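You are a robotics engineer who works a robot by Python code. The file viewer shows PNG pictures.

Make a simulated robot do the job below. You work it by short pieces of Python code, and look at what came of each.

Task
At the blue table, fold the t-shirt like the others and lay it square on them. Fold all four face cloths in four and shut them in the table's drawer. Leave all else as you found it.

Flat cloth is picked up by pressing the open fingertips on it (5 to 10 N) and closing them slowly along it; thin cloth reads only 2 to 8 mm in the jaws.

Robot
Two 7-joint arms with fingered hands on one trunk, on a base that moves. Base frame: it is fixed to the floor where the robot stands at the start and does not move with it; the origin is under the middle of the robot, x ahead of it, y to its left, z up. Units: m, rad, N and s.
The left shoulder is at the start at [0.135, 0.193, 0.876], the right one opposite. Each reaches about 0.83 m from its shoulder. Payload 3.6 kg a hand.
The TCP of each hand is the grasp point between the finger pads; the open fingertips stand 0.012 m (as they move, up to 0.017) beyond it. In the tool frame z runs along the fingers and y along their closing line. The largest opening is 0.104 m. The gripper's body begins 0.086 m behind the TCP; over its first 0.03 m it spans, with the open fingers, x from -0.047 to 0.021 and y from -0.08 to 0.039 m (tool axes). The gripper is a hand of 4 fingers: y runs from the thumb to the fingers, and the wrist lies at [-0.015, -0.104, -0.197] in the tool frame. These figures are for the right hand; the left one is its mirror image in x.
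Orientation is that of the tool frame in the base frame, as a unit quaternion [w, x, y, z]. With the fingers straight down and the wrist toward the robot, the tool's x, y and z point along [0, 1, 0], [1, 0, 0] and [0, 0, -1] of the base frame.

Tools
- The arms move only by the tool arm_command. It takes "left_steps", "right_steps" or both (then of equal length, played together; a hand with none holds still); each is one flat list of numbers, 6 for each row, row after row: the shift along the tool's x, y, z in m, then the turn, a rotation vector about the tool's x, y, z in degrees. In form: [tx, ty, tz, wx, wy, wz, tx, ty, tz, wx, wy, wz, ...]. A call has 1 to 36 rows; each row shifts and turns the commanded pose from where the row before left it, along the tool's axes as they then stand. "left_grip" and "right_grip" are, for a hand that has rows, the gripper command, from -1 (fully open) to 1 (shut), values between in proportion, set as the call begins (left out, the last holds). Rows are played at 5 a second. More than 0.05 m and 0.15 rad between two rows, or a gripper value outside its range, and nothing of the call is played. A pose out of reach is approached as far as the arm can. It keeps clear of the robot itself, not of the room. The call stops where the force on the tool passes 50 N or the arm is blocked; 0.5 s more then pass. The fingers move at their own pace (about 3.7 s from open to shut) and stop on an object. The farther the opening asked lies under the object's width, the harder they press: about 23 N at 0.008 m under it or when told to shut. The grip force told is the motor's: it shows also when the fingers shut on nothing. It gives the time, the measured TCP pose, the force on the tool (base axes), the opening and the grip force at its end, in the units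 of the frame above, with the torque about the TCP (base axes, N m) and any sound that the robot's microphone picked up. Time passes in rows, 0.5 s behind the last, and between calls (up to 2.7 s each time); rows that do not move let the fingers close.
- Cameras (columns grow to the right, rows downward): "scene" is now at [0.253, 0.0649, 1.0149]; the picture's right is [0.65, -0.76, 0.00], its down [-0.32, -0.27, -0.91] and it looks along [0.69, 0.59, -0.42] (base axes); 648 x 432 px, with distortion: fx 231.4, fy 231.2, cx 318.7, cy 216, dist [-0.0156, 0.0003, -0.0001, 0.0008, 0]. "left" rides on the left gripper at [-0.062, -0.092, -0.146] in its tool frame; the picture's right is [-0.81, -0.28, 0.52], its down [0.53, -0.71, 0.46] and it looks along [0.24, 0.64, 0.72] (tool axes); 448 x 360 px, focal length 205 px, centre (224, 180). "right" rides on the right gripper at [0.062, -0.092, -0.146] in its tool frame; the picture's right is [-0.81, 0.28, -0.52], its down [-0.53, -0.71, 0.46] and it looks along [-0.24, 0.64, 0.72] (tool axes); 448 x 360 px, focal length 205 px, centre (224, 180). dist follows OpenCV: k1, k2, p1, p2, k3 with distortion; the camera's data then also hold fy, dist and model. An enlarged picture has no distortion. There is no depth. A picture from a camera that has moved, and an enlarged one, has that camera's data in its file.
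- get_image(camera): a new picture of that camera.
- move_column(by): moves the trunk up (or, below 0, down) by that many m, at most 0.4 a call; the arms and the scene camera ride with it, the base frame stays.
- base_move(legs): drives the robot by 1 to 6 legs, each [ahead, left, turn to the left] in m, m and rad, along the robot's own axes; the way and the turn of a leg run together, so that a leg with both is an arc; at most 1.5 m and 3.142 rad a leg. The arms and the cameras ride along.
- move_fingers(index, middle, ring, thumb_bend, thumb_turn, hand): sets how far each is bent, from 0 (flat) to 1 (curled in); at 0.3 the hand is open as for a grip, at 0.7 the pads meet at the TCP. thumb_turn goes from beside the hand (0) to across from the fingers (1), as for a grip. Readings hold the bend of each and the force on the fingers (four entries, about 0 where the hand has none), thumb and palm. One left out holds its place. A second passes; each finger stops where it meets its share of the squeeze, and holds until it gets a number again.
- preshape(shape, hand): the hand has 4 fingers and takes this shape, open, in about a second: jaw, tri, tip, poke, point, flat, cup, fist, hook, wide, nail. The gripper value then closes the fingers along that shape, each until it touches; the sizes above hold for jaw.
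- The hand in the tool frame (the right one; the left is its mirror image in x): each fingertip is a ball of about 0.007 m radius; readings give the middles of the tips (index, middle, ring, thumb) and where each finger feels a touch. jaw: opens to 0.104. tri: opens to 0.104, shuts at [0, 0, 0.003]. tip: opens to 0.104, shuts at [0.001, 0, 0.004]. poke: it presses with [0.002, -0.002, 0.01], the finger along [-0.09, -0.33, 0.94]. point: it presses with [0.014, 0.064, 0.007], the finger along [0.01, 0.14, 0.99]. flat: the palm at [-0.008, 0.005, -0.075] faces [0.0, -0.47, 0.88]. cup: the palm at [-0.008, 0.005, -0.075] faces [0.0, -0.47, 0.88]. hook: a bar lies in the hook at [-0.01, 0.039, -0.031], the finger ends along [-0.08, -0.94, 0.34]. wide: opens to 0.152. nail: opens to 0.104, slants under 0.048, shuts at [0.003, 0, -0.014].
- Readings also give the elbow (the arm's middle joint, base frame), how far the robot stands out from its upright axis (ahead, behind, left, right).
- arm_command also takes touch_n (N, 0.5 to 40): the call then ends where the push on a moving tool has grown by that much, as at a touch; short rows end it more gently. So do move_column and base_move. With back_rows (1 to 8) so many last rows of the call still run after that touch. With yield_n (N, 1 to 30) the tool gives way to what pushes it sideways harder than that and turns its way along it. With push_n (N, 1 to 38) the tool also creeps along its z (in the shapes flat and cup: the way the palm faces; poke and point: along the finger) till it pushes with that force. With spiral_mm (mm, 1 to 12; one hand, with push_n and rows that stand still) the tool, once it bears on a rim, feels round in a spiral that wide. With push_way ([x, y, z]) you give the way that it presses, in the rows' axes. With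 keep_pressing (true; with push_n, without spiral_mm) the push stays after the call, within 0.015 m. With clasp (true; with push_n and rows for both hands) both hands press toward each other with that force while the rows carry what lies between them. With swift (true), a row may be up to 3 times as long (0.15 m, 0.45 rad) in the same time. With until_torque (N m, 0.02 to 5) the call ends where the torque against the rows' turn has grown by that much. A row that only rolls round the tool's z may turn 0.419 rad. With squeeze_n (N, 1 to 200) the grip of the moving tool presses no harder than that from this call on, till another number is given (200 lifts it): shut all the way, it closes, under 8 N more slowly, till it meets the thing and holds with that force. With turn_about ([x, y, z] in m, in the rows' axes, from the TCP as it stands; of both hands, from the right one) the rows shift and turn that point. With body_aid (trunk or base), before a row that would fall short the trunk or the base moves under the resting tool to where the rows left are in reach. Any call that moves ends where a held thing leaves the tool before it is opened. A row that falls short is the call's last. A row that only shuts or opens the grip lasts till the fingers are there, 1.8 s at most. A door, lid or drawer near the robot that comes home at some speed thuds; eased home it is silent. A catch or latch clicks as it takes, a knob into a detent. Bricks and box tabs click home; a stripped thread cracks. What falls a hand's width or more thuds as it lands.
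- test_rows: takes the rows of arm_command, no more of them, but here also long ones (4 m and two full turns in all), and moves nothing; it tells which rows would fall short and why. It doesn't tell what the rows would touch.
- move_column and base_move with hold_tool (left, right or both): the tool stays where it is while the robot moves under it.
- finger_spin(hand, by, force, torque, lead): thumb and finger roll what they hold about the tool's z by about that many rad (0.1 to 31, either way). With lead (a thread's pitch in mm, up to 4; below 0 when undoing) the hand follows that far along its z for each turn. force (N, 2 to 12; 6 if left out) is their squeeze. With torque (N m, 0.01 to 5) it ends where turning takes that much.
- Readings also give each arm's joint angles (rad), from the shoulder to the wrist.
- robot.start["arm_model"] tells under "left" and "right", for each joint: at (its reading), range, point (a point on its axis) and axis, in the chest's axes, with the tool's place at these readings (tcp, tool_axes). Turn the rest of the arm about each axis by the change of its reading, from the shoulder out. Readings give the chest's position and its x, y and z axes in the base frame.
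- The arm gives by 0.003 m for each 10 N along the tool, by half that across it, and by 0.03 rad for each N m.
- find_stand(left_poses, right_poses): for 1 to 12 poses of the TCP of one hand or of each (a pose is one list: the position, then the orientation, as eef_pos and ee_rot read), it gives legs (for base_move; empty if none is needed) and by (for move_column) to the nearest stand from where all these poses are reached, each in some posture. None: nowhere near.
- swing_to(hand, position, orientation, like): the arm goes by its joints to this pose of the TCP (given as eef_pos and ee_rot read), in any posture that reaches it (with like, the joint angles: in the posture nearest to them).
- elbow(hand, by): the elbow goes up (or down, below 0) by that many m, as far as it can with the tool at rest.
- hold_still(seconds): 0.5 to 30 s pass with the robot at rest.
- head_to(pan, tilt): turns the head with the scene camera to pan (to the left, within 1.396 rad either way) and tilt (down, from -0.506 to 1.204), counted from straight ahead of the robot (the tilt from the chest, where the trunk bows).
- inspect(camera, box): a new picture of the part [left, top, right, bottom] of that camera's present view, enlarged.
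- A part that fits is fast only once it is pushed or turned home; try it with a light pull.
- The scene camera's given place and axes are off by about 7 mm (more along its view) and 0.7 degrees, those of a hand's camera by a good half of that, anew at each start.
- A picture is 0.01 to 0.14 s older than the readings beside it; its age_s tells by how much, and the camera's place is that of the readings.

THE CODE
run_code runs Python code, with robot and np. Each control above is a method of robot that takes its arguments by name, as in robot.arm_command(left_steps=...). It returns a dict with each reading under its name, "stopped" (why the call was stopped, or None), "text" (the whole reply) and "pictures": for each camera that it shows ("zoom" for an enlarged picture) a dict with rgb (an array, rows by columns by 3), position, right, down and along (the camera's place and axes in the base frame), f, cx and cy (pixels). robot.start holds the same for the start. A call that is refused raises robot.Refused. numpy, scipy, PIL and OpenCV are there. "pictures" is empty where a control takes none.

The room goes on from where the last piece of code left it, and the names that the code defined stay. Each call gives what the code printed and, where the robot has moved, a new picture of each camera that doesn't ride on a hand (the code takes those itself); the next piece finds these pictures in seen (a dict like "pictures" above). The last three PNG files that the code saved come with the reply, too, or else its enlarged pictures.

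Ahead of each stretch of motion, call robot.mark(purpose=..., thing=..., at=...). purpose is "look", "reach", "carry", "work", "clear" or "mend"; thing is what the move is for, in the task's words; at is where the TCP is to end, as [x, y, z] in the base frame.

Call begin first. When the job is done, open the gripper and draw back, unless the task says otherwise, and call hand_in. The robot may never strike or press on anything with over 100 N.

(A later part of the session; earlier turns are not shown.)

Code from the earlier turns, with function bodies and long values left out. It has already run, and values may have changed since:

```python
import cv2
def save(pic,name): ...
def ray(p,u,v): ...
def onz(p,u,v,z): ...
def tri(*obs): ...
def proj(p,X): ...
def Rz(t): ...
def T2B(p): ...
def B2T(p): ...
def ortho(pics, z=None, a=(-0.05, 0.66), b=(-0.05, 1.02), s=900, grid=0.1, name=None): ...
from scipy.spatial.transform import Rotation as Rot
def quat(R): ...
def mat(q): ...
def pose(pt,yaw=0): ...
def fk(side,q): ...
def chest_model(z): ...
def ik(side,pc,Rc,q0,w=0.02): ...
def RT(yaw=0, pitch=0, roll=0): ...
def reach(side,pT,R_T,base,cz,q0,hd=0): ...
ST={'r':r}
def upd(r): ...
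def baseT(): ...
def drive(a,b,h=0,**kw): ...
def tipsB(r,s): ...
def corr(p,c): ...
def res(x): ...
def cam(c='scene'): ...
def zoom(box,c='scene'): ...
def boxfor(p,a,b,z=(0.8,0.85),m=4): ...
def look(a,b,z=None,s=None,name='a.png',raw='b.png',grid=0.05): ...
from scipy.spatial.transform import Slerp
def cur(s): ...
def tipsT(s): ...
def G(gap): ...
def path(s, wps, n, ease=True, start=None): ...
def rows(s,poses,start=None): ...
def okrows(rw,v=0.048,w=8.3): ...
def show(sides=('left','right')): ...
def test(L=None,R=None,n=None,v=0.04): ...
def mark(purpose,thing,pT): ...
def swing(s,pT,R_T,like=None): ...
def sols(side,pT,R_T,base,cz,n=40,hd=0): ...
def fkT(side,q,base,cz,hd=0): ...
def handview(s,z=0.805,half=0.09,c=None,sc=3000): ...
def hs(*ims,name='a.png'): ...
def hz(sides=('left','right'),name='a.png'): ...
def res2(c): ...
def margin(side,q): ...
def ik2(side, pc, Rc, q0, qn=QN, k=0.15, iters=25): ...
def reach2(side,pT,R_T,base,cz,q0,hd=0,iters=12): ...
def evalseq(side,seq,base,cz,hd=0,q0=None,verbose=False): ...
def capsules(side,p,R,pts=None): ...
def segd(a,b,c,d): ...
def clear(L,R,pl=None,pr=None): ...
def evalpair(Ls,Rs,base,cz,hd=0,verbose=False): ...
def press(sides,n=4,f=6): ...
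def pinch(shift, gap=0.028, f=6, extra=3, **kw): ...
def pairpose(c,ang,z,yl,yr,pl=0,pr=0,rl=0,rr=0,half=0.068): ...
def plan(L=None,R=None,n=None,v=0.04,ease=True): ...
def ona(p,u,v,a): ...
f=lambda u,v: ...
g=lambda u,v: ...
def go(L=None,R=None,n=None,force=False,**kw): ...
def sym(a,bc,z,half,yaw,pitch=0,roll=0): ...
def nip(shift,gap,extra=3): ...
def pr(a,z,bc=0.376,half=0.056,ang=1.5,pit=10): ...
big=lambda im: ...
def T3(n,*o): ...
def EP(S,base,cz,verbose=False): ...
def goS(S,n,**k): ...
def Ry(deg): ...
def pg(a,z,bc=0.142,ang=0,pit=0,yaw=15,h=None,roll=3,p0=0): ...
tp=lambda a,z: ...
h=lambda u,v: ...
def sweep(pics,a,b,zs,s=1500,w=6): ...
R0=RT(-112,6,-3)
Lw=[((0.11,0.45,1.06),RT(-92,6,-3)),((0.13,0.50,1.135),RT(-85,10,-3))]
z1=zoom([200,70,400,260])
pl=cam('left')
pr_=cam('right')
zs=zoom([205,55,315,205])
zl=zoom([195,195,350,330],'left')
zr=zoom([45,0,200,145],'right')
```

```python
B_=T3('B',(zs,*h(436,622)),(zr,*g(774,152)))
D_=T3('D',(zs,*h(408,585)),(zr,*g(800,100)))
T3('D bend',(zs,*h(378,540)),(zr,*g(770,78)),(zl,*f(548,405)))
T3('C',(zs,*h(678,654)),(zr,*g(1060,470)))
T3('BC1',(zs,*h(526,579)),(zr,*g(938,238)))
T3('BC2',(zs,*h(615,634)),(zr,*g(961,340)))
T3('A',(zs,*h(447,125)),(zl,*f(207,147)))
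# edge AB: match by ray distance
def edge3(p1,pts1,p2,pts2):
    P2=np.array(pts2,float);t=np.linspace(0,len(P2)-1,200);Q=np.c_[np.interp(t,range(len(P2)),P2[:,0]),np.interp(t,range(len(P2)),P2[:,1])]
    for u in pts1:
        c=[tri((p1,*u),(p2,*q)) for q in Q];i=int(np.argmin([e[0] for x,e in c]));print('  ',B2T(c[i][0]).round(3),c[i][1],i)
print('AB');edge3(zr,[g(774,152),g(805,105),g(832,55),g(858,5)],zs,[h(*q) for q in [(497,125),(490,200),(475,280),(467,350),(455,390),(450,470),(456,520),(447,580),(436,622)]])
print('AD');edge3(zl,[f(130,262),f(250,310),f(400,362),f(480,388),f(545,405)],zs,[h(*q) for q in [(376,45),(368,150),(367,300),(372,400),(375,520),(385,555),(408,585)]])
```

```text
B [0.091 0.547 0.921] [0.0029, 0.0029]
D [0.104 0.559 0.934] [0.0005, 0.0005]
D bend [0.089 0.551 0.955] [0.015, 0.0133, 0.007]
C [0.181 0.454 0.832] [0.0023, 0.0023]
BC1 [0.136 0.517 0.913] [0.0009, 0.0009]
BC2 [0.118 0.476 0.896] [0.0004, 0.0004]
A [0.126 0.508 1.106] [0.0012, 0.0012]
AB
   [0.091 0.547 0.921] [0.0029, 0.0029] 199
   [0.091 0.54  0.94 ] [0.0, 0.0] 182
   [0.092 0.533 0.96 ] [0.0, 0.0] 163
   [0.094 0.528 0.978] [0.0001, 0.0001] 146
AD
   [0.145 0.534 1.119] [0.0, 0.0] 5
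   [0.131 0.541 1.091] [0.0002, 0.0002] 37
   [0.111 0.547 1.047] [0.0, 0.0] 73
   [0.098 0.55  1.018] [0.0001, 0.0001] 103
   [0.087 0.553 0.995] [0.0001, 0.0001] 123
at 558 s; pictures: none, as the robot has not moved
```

```python
def RH(head,up=0):
    c,s=np.cos(np.radians(head)),np.sin(np.radians(head));z=np.array([c,s,0.]);y=np.array([s,-c,0.])
    R=np.c_[np.cross(y,z),y,z];return R@Rot.from_rotvec([0,np.radians(up),0]).as_matrix()
base=(-0.44,0.63)
q0=ST['r']['right_joint angles'];ql=ST['r']['left_joint angles']
for head in (35,50,65):
    seq=[((0.10,0.53,0.96),RT(40,35,35)),((0.13,0.60,0.975),RH(head)),((0.175,0.646,0.975),RH(head)),((0.18,0.58,1.03),RT(35,30,35)),((0.18,0.555,1.07),RT(15,5,3))]
    print(head);evalseq('right',[(np.array(p),R) for p,R in seq],base,1.116,q0=q0,verbose=True)
print(RT(40,35,35).round(2),RH(50).round(2))
evalseq('left',[(np.array((0.17,0.69,1.135)),RT(-45,10,-3)),(np.array((0.19,0.66,1.135)),RT(0,10,-3)),(np.array((0.18,0.705,1.07)),RT(-80,10,-3))],base,1.116,q0=ql,verbose=True)[0]
```

```text
35
   right [0.1  0.53 0.96] m 0.46 [ 1.47  1.05 -0.99  1.76  2.41 -0.63 -0.67] el [-0.2   0.18  1.01] wr [0.05 0.32 1.03]
   right [0.13 0.6  0.98] m 0.32 [ 1.37  0.58 -1.32  2.18  2.55  1.5  -0.18] el [-0.15  0.29  0.93] wr [-0.09  0.57  0.96]
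   right [0.18 0.65 0.98] m 0.25 [ 1.5   0.42 -1.39  1.94  2.61  1.48 -0.11] el [-0.11  0.34  0.94] wr [-0.05  0.62  0.96]
   right [0.18 0.58 1.03] m 0.57 [ 1.96  0.83 -1.34  1.52  2.29 -0.58 -0.32] el [-0.13  0.23  1.08] wr [0.12 0.38 1.11]
   right [0.18 0.56 1.07] m 0.59 [ 2.38  0.63 -1.47  1.62  1.33 -1.25  0.8 ] el [-0.1   0.28  1.18] wr [0.07 0.5  1.26]
50
   right [0.1  0.53 0.96] m 0.46 [ 1.47  1.05 -0.99  1.76  2.41 -0.63 -0.67] el [-0.2   0.18  1.01] wr [0.05 0.32 1.03]
   right [0.13 0.6  0.98] m 0.23 [ 1.5   0.78 -1.43  2.2   2.63  1.16 -0.01] el [-0.16  0.24  0.97] wr [-0.08  0.52  0.96]
   right [0.18 0.65 0.98] m 0.18 [ 1.64  0.6  -1.52  1.99  2.68  1.16  0.04] el [-0.11  0.28  0.98] wr [-0.03  0.56  0.96]
   right [0.18 0.58 1.03] m 0.65 [ 1.9   0.82 -1.25  1.52  2.21 -0.61 -0.27] el [-0.13  0.23  1.07] wr [0.12 0.38 1.11]
   right [0.18 0.56 1.07] m 0.62 [ 2.35  0.63 -1.43  1.62  1.31 -1.27  0.8 ] el [-0.1   0.28  1.17] wr [0.07 0.5  1.26]
65
   right [0.1  0.53 0.96] m 0.46 [ 1.47  1.05 -0.99  1.76  2.41 -0.63 -0.67] el [-0.2   0.18  1.01] wr [0.05 0.32 1.03]
   right [0.13 0.6  0.98] m 0.29 [ 1.64  0.92 -1.55  2.13  2.57  0.76  0.21] el [-0.17  0.21  1.01] wr [-0.05  0.47  0.96]
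   right [0.18 0.65 0.98] m 0.25 [ 1.79  0.72 -1.67  1.93  2.61  0.79  0.28] el [-0.12  0.25  1.02] wr [-0.    0.51  0.96]
   right [0.18 0.58 1.03] m 0.74 [ 1.83  0.8  -1.14  1.52  2.12 -0.66 -0.22] el [-0.13  0.23  1.05] wr [0.12 0.38 1.11]
   right [0.18 0.56 1.07] m 0.66 [ 2.31  0.63 -1.38  1.62  1.29 -1.3   0.79] el [-0.09  0.28  1.17] wr [0.07 0.5  1.26]
[[-0.78  0.63 -0.01]
 [ 0.42  0.53  0.74]
 [ 0.47  0.57 -0.67]] [[ 0.    0.77  0.64]
 [ 0.   -0.64  0.77]
 [ 1.    0.    0.  ]]
   left [0.17 0.69 1.14] m 0.66 [ 2.31  0.61 -1.21  1.43  1.66 -1.24  0.1 ] el [-0.09  0.98  1.17] wr [0.09 0.8  1.31]
   left [0.19 0.66 1.14] m 0.47 [ 2.39  0.41 -1.31  1.51  1.1  -1.53  1.07] el [-0.07  0.92  1.2 ] wr [0.05 0.69 1.31]
   left [0.18 0.7  1.07] m 0.54 [ 2.16  0.48 -1.13  1.    2.   -1.47 -0.79] el [-0.07  0.94  1.13] wr [0.18 0.84 1.25]
at 558 s; pictures: none, as the robot has not moved
```

```python
mark('reach','purple face cloth',(0.185,0.645,0.975))
drive(-0.44,0.63)
Lw=[((0.18,0.70,1.135),RT(-40,10,-3)),((0.205,0.665,1.135),RT(10,10,-3))]
Rw=[((0.09,0.50,0.955),RT(45,38,35)),((0.125,0.545,0.975),RH(62))]
test(Lw,Rw,n=18)
go(Lw,Rw,n=18,rg=G(0.045))
p=cam();zs=zoom(boxfor(p,(0.13,0.27),(0.58,0.74),z=(0.83,1.14)));save({'rgb':cv2.resize(zs['rgb'],None,fx=1.6,fy=1.6,interpolation=cv2.INTER_CUBIC)},'b.png')
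pl=cam('left');pr_=cam('right');hs(big(pl['rgb']),big(pr_['rgb']),name='c.png')
```

```text
base [-0.4414  0.631   0.0014]
every row is in reach
left fingertips at the last pose, as now bent (base frame): [[0.689, 0.883, 1.132], [0.681, 0.897, 1.131], [0.667, 0.91, 1.134], [0.673, 0.882, 1.129]]
right fingertips at the last pose, as now bent (base frame): [[0.679, 0.747, 0.981], [0.679, 0.747, 0.964], [0.679, 0.743, 0.948], [0.635, 0.749, 0.975]]
left p [0.2054 0.6662 1.1348] z [ 0.18 -0.02 -0.98] y [0.97 0.17 0.17] F [0.3 0.1 0.2] gap 0.0 gf 22.6 ff [0.0, 0.1, 0.0, 0.1, 0.0, 0.1] q [ 2.58  0.34 -1.56  1.39  1.2  -1.47  1.23]
right p [0.1253 0.5456 0.9748] z [ 0.47  0.88 -0.  ] y [ 0.88 -0.47 -0.  ] F [-0.8  0.2 -1. ] gap 0.0435 gf 0.1 ff [0.0, 0.0, 0.0, 0.1, 0.0, 0.1] q [ 1.19  0.99 -0.97  2.16  2.71  0.57 -0.1 ]
['t: 566.4', "left joints allow a turn about the tool's z of: [1.745, -1.222]", "right joints allow a turn about the tool's z of: [0.175, -0.349]"]
at 567 s; pictures: scene, b.png, c.png
```

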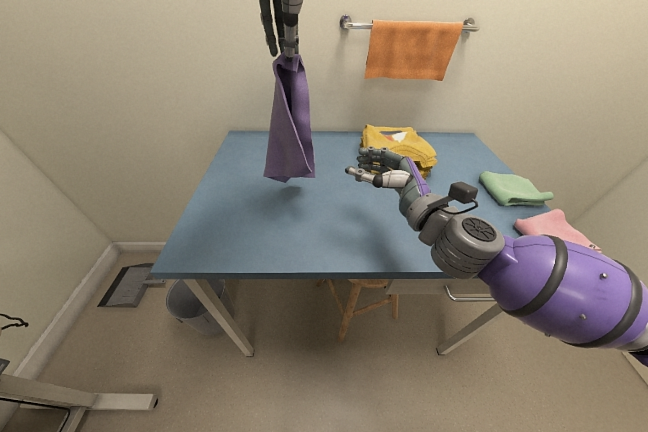

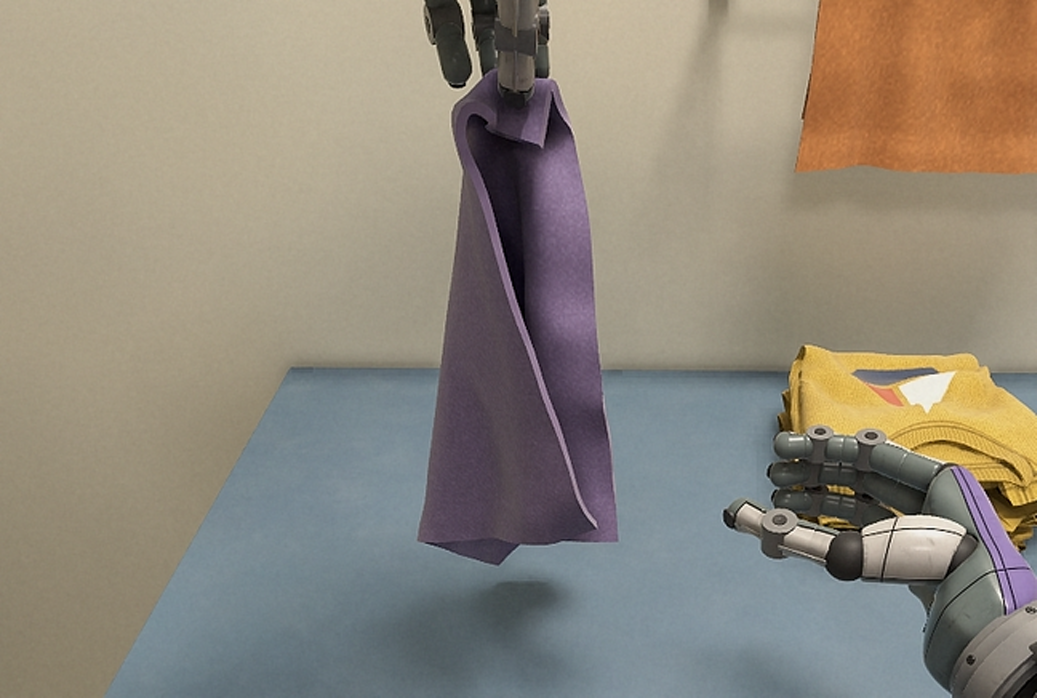

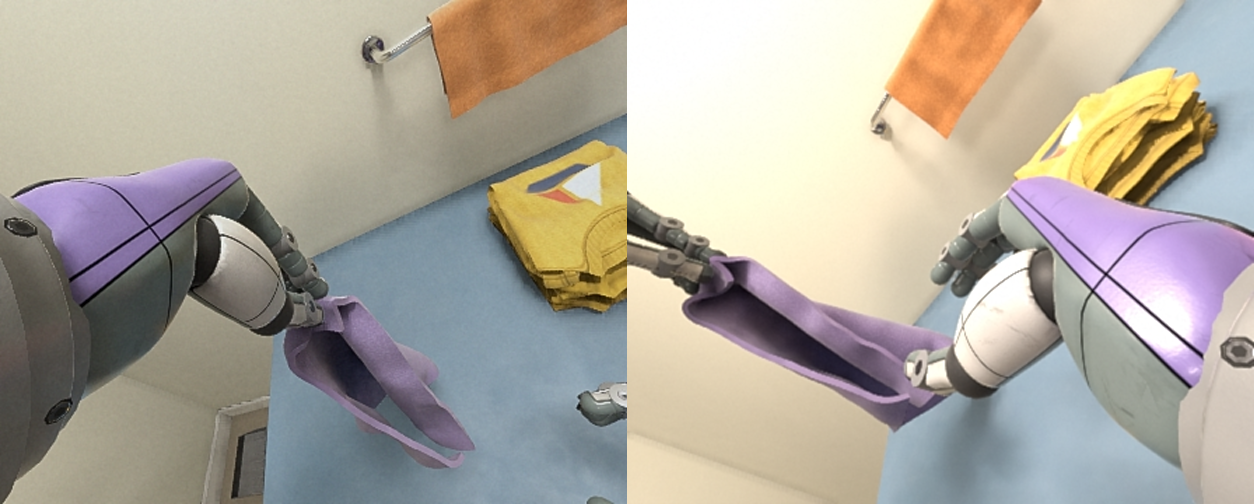

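```python
zl=zoom([195,200,350,345],'left');zr=zoom([35,170,235,315],'right')
hs(big(zl['rgb']),big(zr['rgb']),name='a.png')
```

```text
at 568 s; pictures: a.png
```

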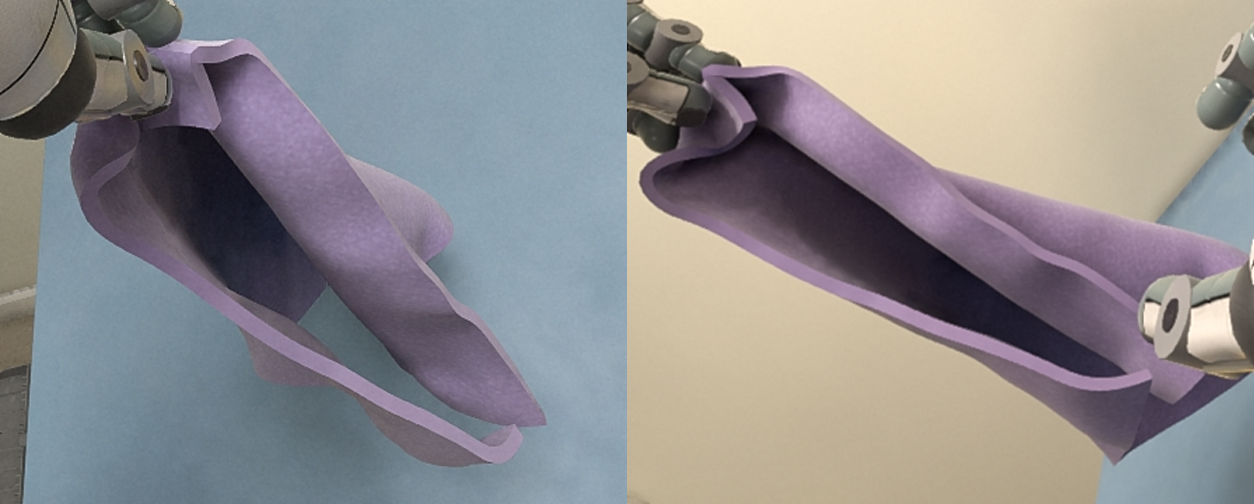

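```python
T3('B',(zs,*h(619,541)),(zl,*f(546,425)))
T3('D',(zs,*h(597,526)),(zl,*f(517,427)),(zr,*g(1148,372)))
T3('D bend',(zs,*h(582,508)),(zl,*f(500,458)),(zr,*g(1100,383)))
ABl=[f(*q) for q in [(245,45),(300,100),(345,155),(385,215),(420,258),(447,298),(470,315),(505,362),(535,403),(546,425)]]
ABr=[g(*q) for q in [(790,70),(860,112),(925,165),(975,210),(1030,248),(1075,263),(1105,285),(1138,308)]]
ABs=[h(*q) for q in [(570,125),(583,190),(591,260),(598,340),(604,395),(606,420),(612,460),(617,510),(619,541)]]
print('AB l-r');edge3(zr,ABr,zl,ABl)
print('AB s-r');edge3(zr,ABr,zs,ABs)
ADl=[f(*q) for q in [(92,210),(170,265),(260,327),(330,370),(400,405),(450,437),(497,458)]]
ADr=[g(*q) for q in [(760,252),(850,292),(940,325),(1010,355),(1060,375),(1100,383)]]
ADs=[h(*q) for q in [(460,140),(487,215),(510,295),(535,365),(555,420),(572,475),(582,508)]]
print('AD');edge3(zr,ADr,zs,ADs)
print('inner fold');edge3(zr,[g(900,210),g(1000,280),g(1080,340)],zl,[f(210,135),f(330,288),f(385,350),f(420,385),f(460,410)])
```

```text
B [0.15  0.624 0.924] [0.0018, 0.0018]
D [0.148 0.635 0.938] [0.0017, 0.0017, 0.0018]
D bend [0.139 0.641 0.954] [0.0009, 0.0009, 0.0005]
AB l-r
   [0.209 0.645 1.108] [0.0, 0.0] 6
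   [0.202 0.64  1.077] [0.0, 0.0] 34
   [0.189 0.637 1.045] [0.0, 0.0] 64
   [0.175 0.632 1.021] [0.0, 0.0] 100
   [0.165 0.627 0.998] [0.0, 0.0] 140
   [0.173 0.631 0.979] [0.0001, 0.0001] 135
   [0.169 0.629 0.966] [0.0, 0.0] 146
   [0.165 0.629 0.951] [0.0, 0.0] 156
AB s-r
   [0.209 0.645 1.108] [0.0002, 0.0002] 3
   [0.2   0.639 1.077] [0.0001, 0.0001] 34
   [0.186 0.635 1.045] [0.0002, 0.0002] 61
   [0.175 0.633 1.021] [0.0002, 0.0002] 80
   [0.168 0.63  0.998] [0.0001, 0.0001] 108
   [0.17  0.628 0.98 ] [0.0001, 0.0001] 132
   [0.165 0.626 0.967] [0.0, 0.0] 149
   [0.161 0.625 0.953] [0.0002, 0.0002] 162
AD
   [0.158 0.677 1.075] [0.0002, 0.0002] 48
   [0.151 0.667 1.042] [0.0, 0.0] 84
   [0.146 0.657 1.011] [0.0, 0.0] 121
   [0.141 0.65  0.986] [0.0001, 0.0001] 152
   [0.139 0.645 0.968] [0.0001, 0.0001] 175
   [0.14  0.642 0.954] [0.0, 0.0] 197
inner fold
   [0.2   0.673 1.045] [0.0, 0.0] 23
   [0.193 0.675 0.994] [0.0001, 0.0001] 46
   [0.178 0.67  0.955] [0.0, 0.0] 95
at 568 s; pictures: none, as the robot has not moved
```

```python
Rg=RH(66)
Rw=[((0.160,0.592,0.973),Rg),((0.1845,0.646,0.972),Rg)]
test(None,Rw,n=8)
go(None,Rw,n=8,rg=G(0.036))
p=cam();zs=zoom(boxfor(p,(0.13,0.27),(0.58,0.72),z=(0.88,1.05)));save({'rgb':cv2.resize(zs['rgb'],None,fx=1.6,fy=1.6,interpolation=cv2.INTER_CUBIC)},'b.png')
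zl=zoom([215,220,385,360],'left');zr=zoom([140,150,280,300],'right')
hs(big(zl['rgb']),big(zr['rgb']),name='a.png')
```

```text
every row is in reach
right fingertips at the last pose, as now bent (base frame): [[0.7, 0.864, 0.978], [0.7, 0.864, 0.961], [0.701, 0.86, 0.945], [0.64, 0.863, 0.972]]
right p [0.1846 0.6462 0.9723] z [ 0.41  0.91 -0.  ] y [ 0.91 -0.41  0.  ] F [-0.7  0.1 -1.2] gap 0.0369 gf 0.2 ff [0.0, 0.1, 0.1, 0.1, 0.0, 0.0] q [ 1.44  0.66 -1.16  1.87  2.77  0.57 -0.18]
['t: 570.4', "right joints allow a turn about the tool's z of: [0.175, -0.349]"]
at 570 s; pictures: scene, b.png, a.png
```

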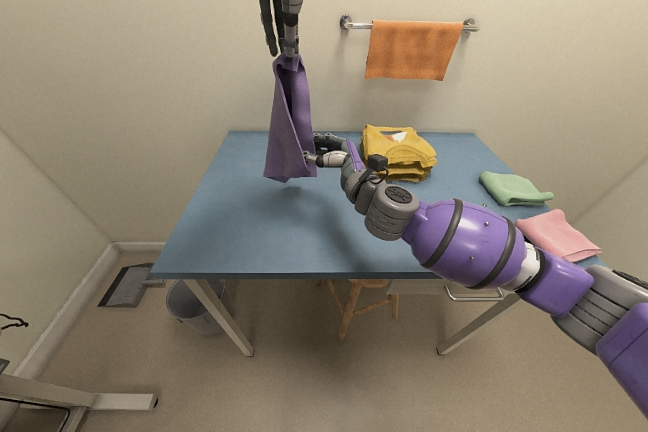

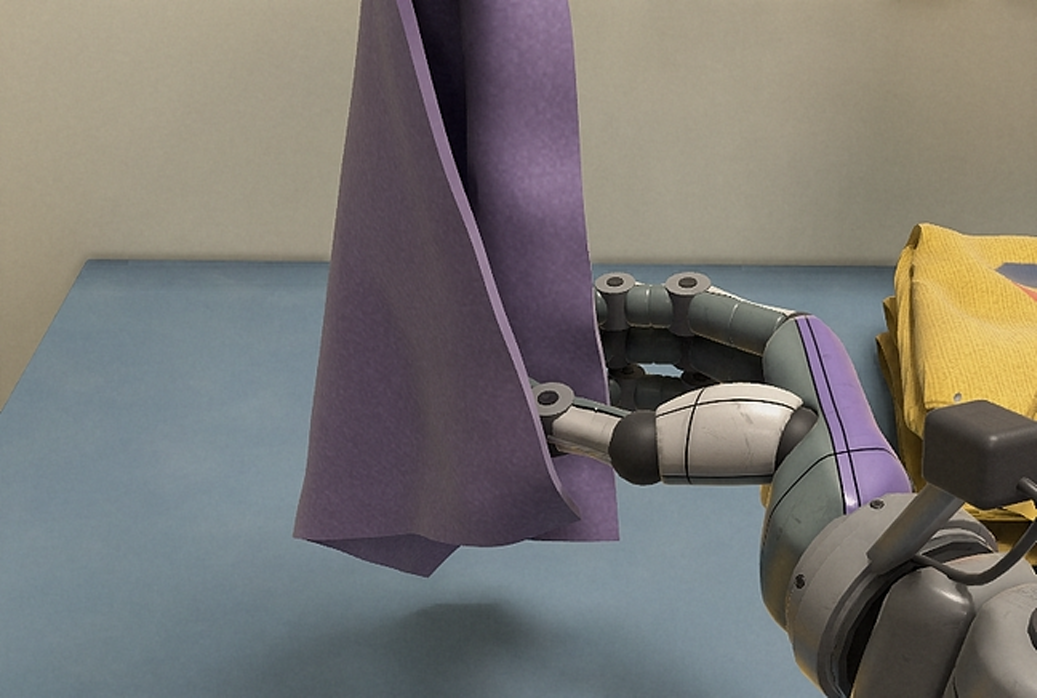

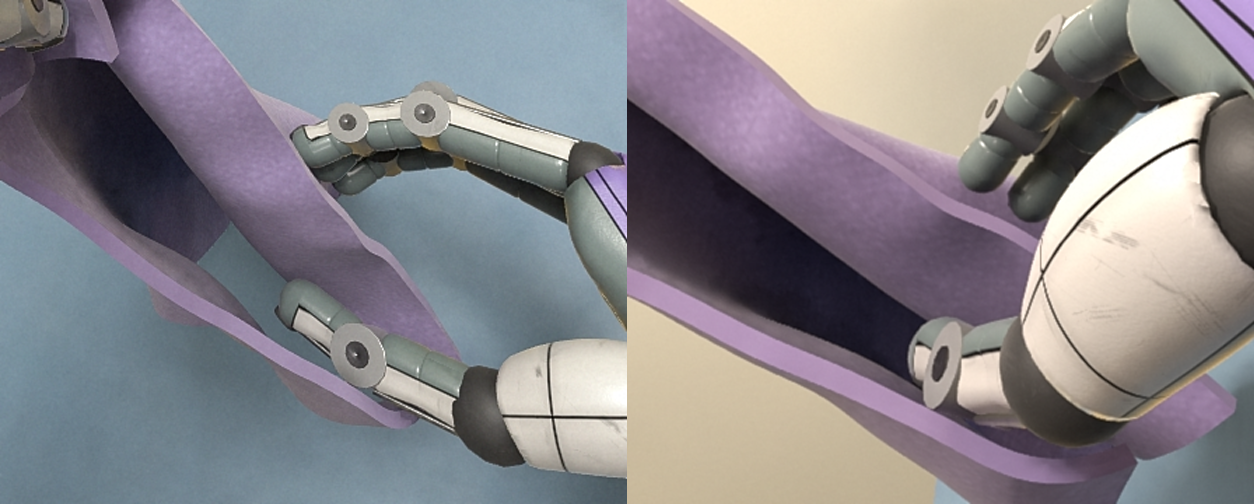

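```python
r=upd(robot.arm_command(right_steps=[0,-0.001,0,0,0,0]*6+[0.]*6*4,right_grip=1));show(['right'])
Lw=[((0.19,0.69,1.112),RT(-40,9,-3),0.5),((0.16,0.705,1.075),RT(-84,8,-3),1)]
Rm=Slerp([0,1],Rot.from_matrix([Rg,RT(8,5,3)]))(0.5).as_matrix()
Rw=[((0.178,0.590,1.008),Rm,0.5),((0.16,0.557,1.075),RT(8,5,3),1)]
PL=path('left',Lw,16);PR=path('right',Rw,16)
print([round(float(np.linalg.norm(a[0]-b[0])),3) for a,b in zip(PL,PR)]);print([round(float(clear(a,b)),3) for a,b in zip(PL,PR)])
test(Lw,Rw,n=18)
```

```text
right p [0.1791 0.6482 0.9724] z [ 0.41  0.91 -0.  ] y [ 0.91 -0.41  0.  ] F [-0.7 -0.1 -1. ] gap 0.0 gf 23.2 ff [0.0, 0.0, 0.0, 0.0, 0.0, 0.0] q [ 1.44  0.66 -1.17  1.89  2.77  0.59 -0.19]
['t: 572.7', "right joints allow a turn about the tool's z of: [0.175, -0.349]"]
[0.164, 0.162, 0.16, 0.158, 0.154, 0.151, 0.148, 0.145, 0.142, 0.141, 0.141, 0.142, 0.143, 0.145, 0.146, 0.148]
[0.106, 0.105, 0.103, 0.101, 0.099, 0.096, 0.092, 0.089, 0.085, 0.082, 0.08, 0.079, 0.079, 0.08, 0.081, 0.081]
right hand would fall short: row 9, 10, 11, 12, 13, 14, 15, 16, 17, 19 (row 9: joint 3, 5 at its end (1 is at the shoulder); short by 0.006 m and 0.07 rad; another posture of the arm reaches the last pose; with body_aid the robot looks for a place from which the rows are in reach)
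left fingertips at the last pose, as now bent (base frame): [[0.622, 0.898, 1.072], [0.636, 0.904, 1.072], [0.65, 0.918, 1.074], [0.623, 0.915, 1.071]]
right fingertips at the last pose, as now bent (base frame): [[0.685, 0.776, 1.07], [0.692, 0.761, 1.071], [0.698, 0.746, 1.072], [0.675, 0.763, 1.069]]
at 573 s; pictures: scene
```

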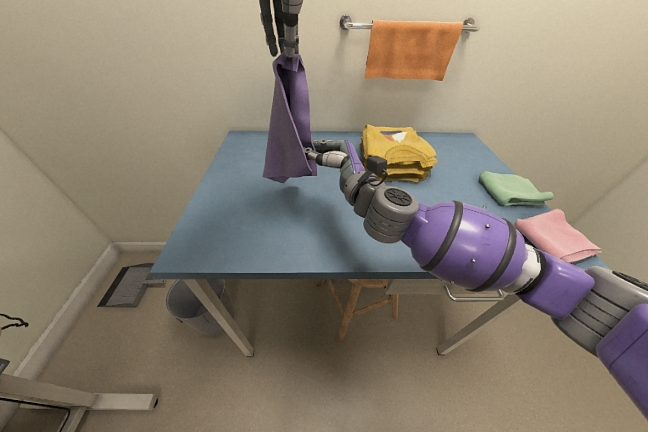

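```python
print(Rm.round(2),RT(45,38,35).round(2))
for Rm2 in (RT(45,38,35),RT(50,35,35),RT(55,30,35),RT(55,35,40)):
    Rw=[((0.178,0.590,1.005),Rm2,0.55),((0.16,0.557,1.075),RT(15,5,3),1)]
    print(robot.test_rows(**plan(Lw,Rw,18,0.04))['text'].split('\n')[0][:200])
```

```text
[[-0.    0.98  0.22]
 [ 0.69 -0.16  0.71]
 [ 0.72  0.15 -0.67]] [[-0.83  0.56 -0.05]
 [ 0.33  0.56  0.76]
 [ 0.45  0.62 -0.65]]
every row is in reach
every row is in reach
every row is in reach
every row is in reach
at 574 s; pictures: scene
```

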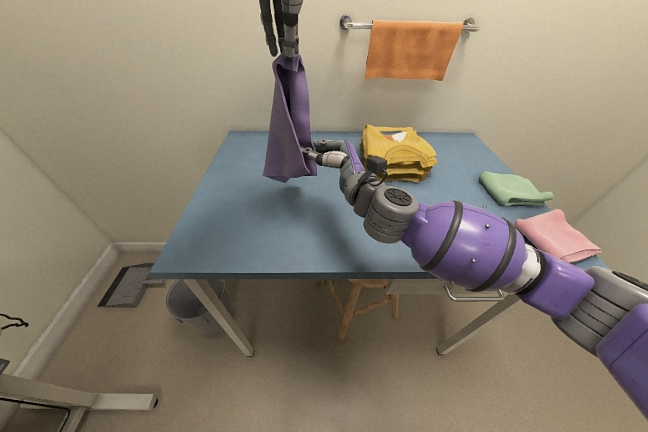

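```python
for Rm2 in (RT(25,18,42),RT(32,24,40),RT(38,30,38),RT(45,38,35)):
    Rw=[((0.178,0.590,1.005),Rm2,0.55),((0.16,0.557,1.075),RT(10,5,3),1)]
    t=robot.test_rows(**plan(Lw,Rw,18,0.04))['text'].split('\n')[0][:200];print(Rm2[:,0].round(2),t)
    if t.startswith('every'): break
mark('carry','purple face cloth',(0.16,0.63,1.075))
go(Lw,Rw,n=18)
p=cam();zs=zoom(boxfor(p,(0.1,0.25),(0.48,0.78),z=(0.82,1.1)));save({'rgb':cv2.resize(zs['rgb'],None,fx=1.6,fy=1.6,interpolation=cv2.INTER_CUBIC)},'b.png')
pl=cam('left');pr_=cam('right');hs(big(pl['rgb']),big(pr_['rgb']),name='c.png')
```

```text
[-0.5   0.59  0.64] every row is in reach
left p [0.16   0.7049 1.075 ] z [-0.04 -0.15 -0.99] y [ 0.11 -0.98  0.14] F [0.5 0.1 0.3] gap 0.0 gf 22.6 ff [0.0, 0.0, 0.0, 0.0, 0.1, 0.0] q [ 2.23  0.48 -1.18  1.02  2.05 -1.5  -0.81]
right p [0.1605 0.5568 1.0738] z [ 0.08  0.07 -0.99] y [0.98 0.18 0.09] F [ 0.1  0.6 -0.5] gap 0.0 gf 23.3 ff [0.1, 0.0, 0.1, 0.1, 0.0, 0.0] q [ 2.78  0.6  -1.96  1.7   1.52 -1.    1.  ]
['t: 578.4', "left joints allow a turn about the tool's z of: [0.349, -3.142]", "right joints allow a turn about the tool's z of: [2.094, -1.92]"]
at 579 s; pictures: scene, b.png, c.png
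```

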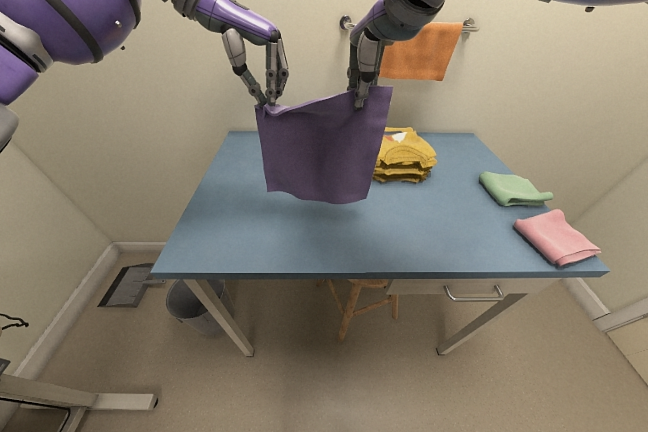

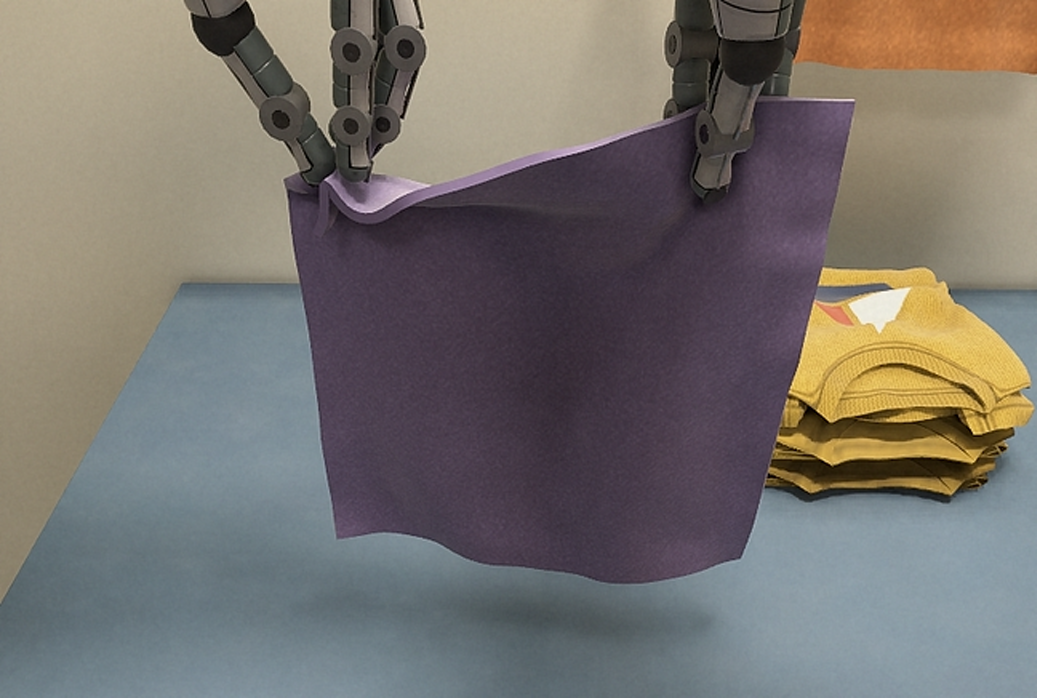

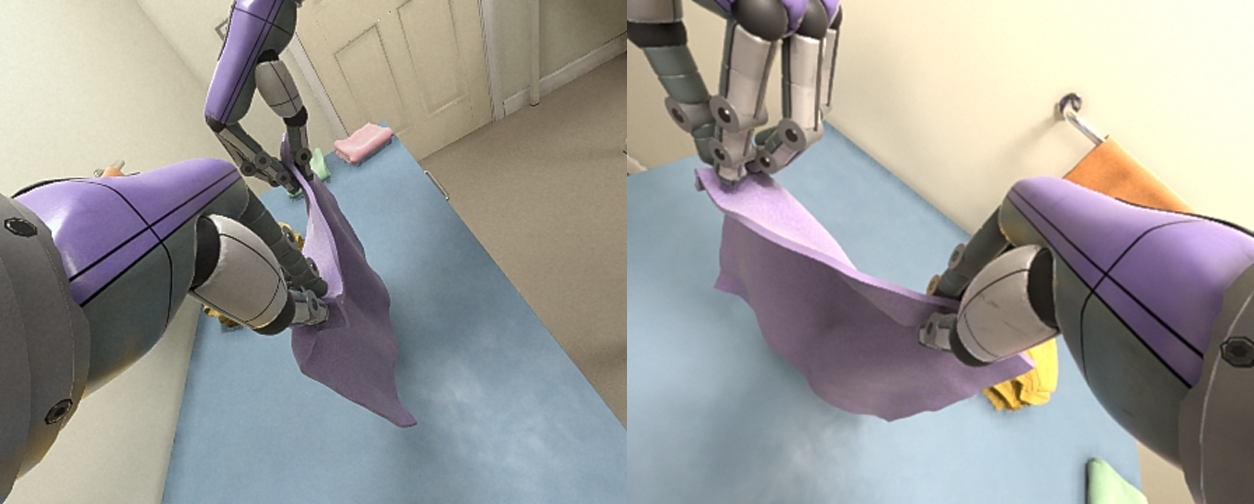

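```python
T3('D',(zs,*h(337,538)),(pl,*f(416,425)),(pr_,*g(715,288)))
T3('B',(zs,*h(853,100)),(pl,*f(286,133)))
bs=[h(*q) for q in [(337,538),(400,533),(440,545),(480,563),(560,572),(620,582),(680,572),(743,558)]]
edge3(pr_,[g(748,298),g(757,335),g(780,362),g(830,405),g(890,420),g(935,405),g(972,397)],zs,bs)
```

```text
D [0.167 0.737 0.866] [0.0013, 0.001, 0.0016]
B [0.153 0.504 1.099] [0.0006, 0.0006]
   [0.182 0.708 0.857] [0.0001, 0.0001] 26
   [0.155 0.668 0.865] [0.0001, 0.0001] 71
   [0.148 0.632 0.861] [0.0001, 0.0001] 101
   [0.144 0.562 0.858] [0.0001, 0.0001] 156
   [0.168 0.499 0.851] [0.005, 0.005] 199
   [0.223 0.463 0.814] [0.0267, 0.0267] 199
   [0.237 0.447 0.829] [0.0508, 0.0508] 199
at 579 s; pictures: none, as the robot has not moved
```

```python
def pp(a,z,pit=0,bc=0.631,ar=0,zr=0):
    return ((a,bc+0.074,z),RT(-84,8,-3)),((a+ar,bc-0.074,z+zr),RT(10,5+pit,3))
S=[pp(0.10,1.05),pp(0.072,1.032),pp(0.088,1.012),pp(0.15,0.965),pp(0.21,0.91),pp(0.232,0.888)]
print(EP(S,tuple(baseT()[:2]),1.116))
mark('work','purple face cloth',(0.115,0.631,0.835))
test([s[0] for s in S],[s[1] for s in S],n=19)
goS(S,n=19)
zz=look((0.0,0.32),(0.45,0.82),0.803,name='a.png',raw='b.png')
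```

```text
(-0.05, 0.38, [0.081, 0.081, 0.081, 0.081, 0.081, 0.081])
every row is in reach
left fingertips at the last pose, as now bent (base frame): [[0.688, 0.926, 0.884], [0.702, 0.934, 0.885], [0.716, 0.947, 0.887], [0.688, 0.942, 0.884]]
right fingertips at the last pose, as now bent (base frame): [[0.75, 0.804, 0.883], [0.757, 0.788, 0.883], [0.764, 0.774, 0.887], [0.741, 0.79, 0.883]]
left p [0.2298 0.7056 0.8896] z [-0.03 -0.14 -0.99] y [ 0.1  -0.99  0.14] F [ 0.3 -0.   0.2] gap 0.0 gf 23.1 ff [0.0, 0.0, 0.0, 0.0, 0.1, 0.0] q [ 2.05  0.1  -1.2   0.17  1.98 -1.48 -1.45]
right p [0.2307 0.556  0.8883] z [ 0.07  0.06 -1.  ] y [0.98 0.17 0.08] F [-0.4  0.3 -0.1] gap 0.0 gf 23.5 ff [0.0, 0.0, 0.0, 0.1, 0.0, 0.0] q [ 2.26  0.53 -1.86  1.48  1.11 -0.85  1.04]
['t: 583.7', "left joints allow a turn about the tool's z of: [0.0, 0.0]", "right joints allow a turn about the tool's z of: [1.745, -1.396]"]
at 584 s; pictures: scene, a.png, b.png
```

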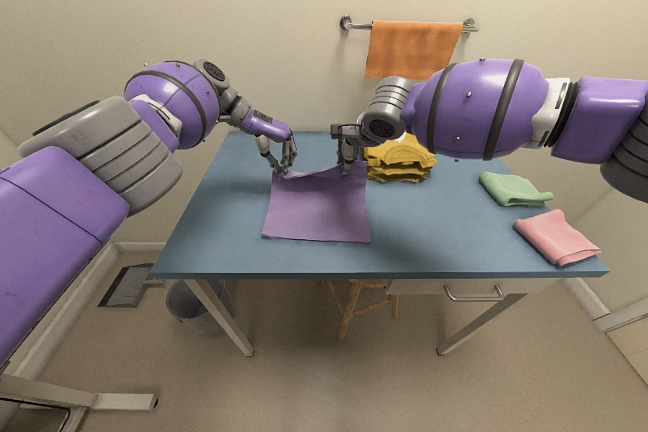

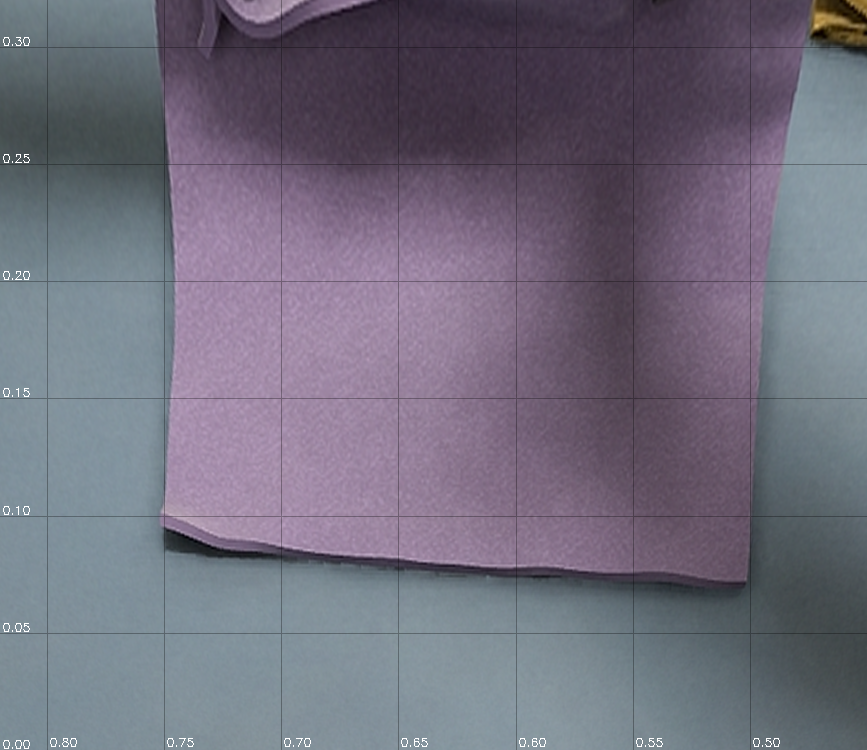

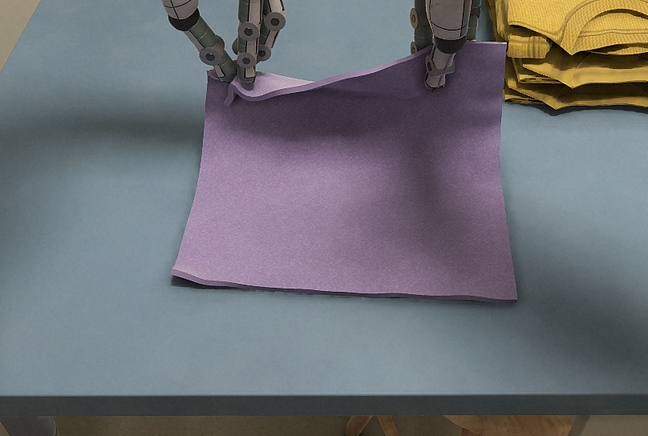

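```python
Lw=[((0.197,0.705,0.892),RT(-85,4,-3)),((0.148,0.705,0.876),RT(-87,-4,-3)),((0.105,0.705,0.838),RT(-88,-12,-3))]
Rw=[((0.195,0.556,0.89),RT(8,12,3)),((0.146,0.556,0.874),RT(5,24,3)),((0.105,0.555,0.834),RT(3,36,3))]
test(Lw,Rw,n=11)
go(Lw,Rw,n=11)
zz=look((0.0,0.32),(0.45,0.82),0.81,name='a.png',raw='b.png');hz(name='c.png')
```

```text
every row is in reach
left fingertips at the last pose, as now bent (base frame): [[0.571, 0.877, 0.833], [0.585, 0.883, 0.833], [0.6, 0.894, 0.837], [0.571, 0.892, 0.838]]
right fingertips at the last pose, as now bent (base frame): [[0.637, 0.753, 0.832], [0.643, 0.737, 0.831], [0.648, 0.721, 0.832], [0.629, 0.742, 0.824]]
left p [0.1047 0.7046 0.838 ] z [-0.06  0.2  -0.98] y [ 0.03 -0.98 -0.21] F [ 0.4 -0.3  0.2] gap 0.0 gf 22.7 ff [0.0, 0.1, 0.0, 0.0, 0.0, 0.0] q [ 1.93  0.56 -1.4   1.42  1.71 -1.29 -0.71]
right p [0.1052 0.5555 0.8341] z [ 0.59  0.09 -0.81] y [0.81 0.05 0.59] F [ 0.3  1.  -0.4] gap 0.0 gf 23.1 ff [0.1, 0.0, 0.0, 0.1, 0.0, 0.0] q [ 1.92  0.73 -1.97  2.19 -0.22 -1.38  1.91]
['t: 586.6', "left joints allow a turn about the tool's z of: [1.222, -3.84]", "right joints allow a turn about the tool's z of: [1.396, -5.934]"]
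at 587 s; pictures: scene, a.png, b.png, c.png
```

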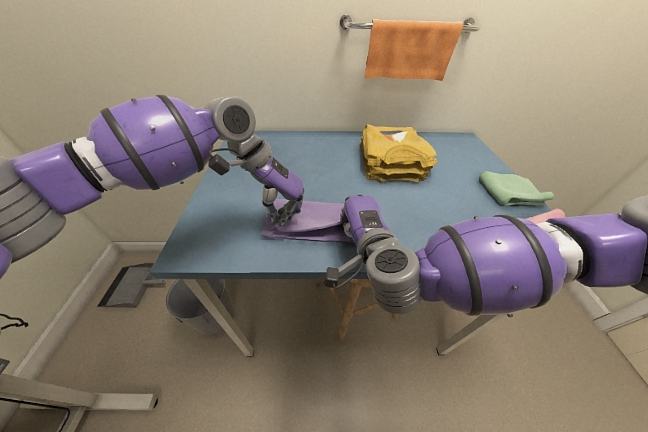

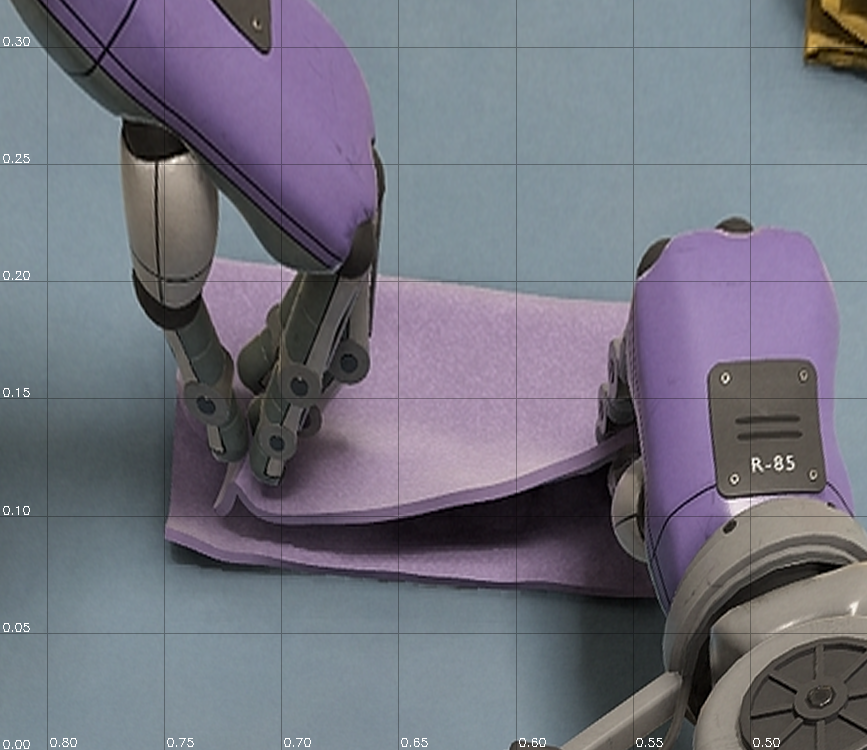

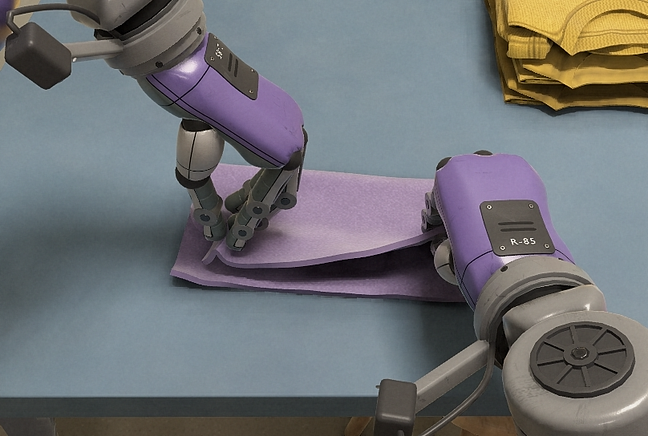

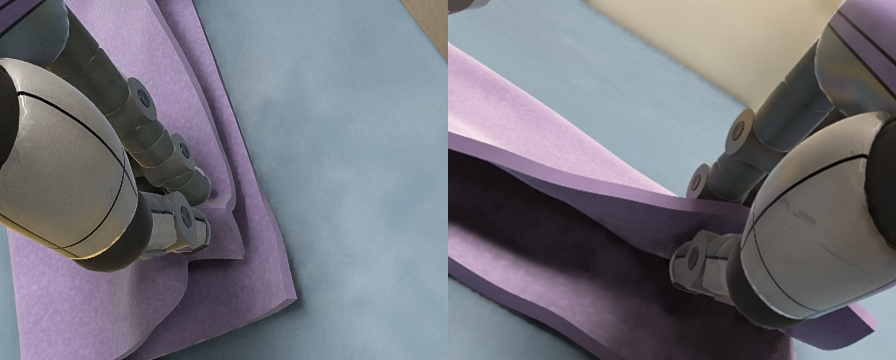

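```python
mark('clear','purple face cloth',(0.07,0.63,0.89))
Lw=[((0.105,0.707,0.838),RT(-88,-10,-3),0.35),((0.11,0.709,0.846),RT(-88,-4,-3),0.7),((0.135,0.712,0.885),RT(-88,4,-3),1)]
Rw=[((0.098,0.555,0.835),RT(3,32,3),0.25),((0.06,0.555,0.84),RT(4,22,3),0.7),((0.055,0.53,0.90),RT(10,12,3),1)]
test(Lw,Rw,n=11)
go(Lw,Rw,n=11,lg=G(0.03),rg=G(0.035),ease=False)
zz=look((0.0,0.32),(0.45,0.82),0.81,name='a.png',raw='b.png')
pl=cam('left');pr_=cam('right');hs(big(pl['rgb']),big(pr_['rgb']),name='c.png')
```

```text
every row is in reach
left fingertips at the last pose, as now bent (base frame): [[0.596, 0.894, 0.881], [0.611, 0.901, 0.881], [0.625, 0.913, 0.884], [0.597, 0.91, 0.882]]
right fingertips at the last pose, as now bent (base frame): [[0.599, 0.711, 0.895], [0.607, 0.694, 0.896], [0.614, 0.679, 0.898], [0.591, 0.697, 0.894]]
left p [0.1353 0.7116 0.8847] z [-0.05 -0.07 -1.  ] y [ 0.03 -1.    0.07] F [0.4 0.2 0. ] gap 0.0305 gf 0.0 ff [0.1, 0.0, 0.0, 0.1, 0.0, 0.0] q [ 1.89  0.59 -1.23  1.27  1.91 -1.3  -0.94]
right p [0.0555 0.5295 0.8981] z [ 0.19  0.09 -0.98] y [0.96 0.17 0.21] F [-0.1  0.5 -0.4] gap 0.0342 gf 0.0 ff [0.0, 0.1, 0.0, 0.0, 0.1, 0.1] q [ 2.26  0.93 -1.84  2.35  0.64 -1.17  1.52]
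['t: 589.9', "left joints allow a turn about the tool's z of: [0.873, -3.84]", "right joints allow a turn about the tool's z of: [1.571, -0.698]"]
at 590 s; pictures: scene, a.png, b.png, c.png
```

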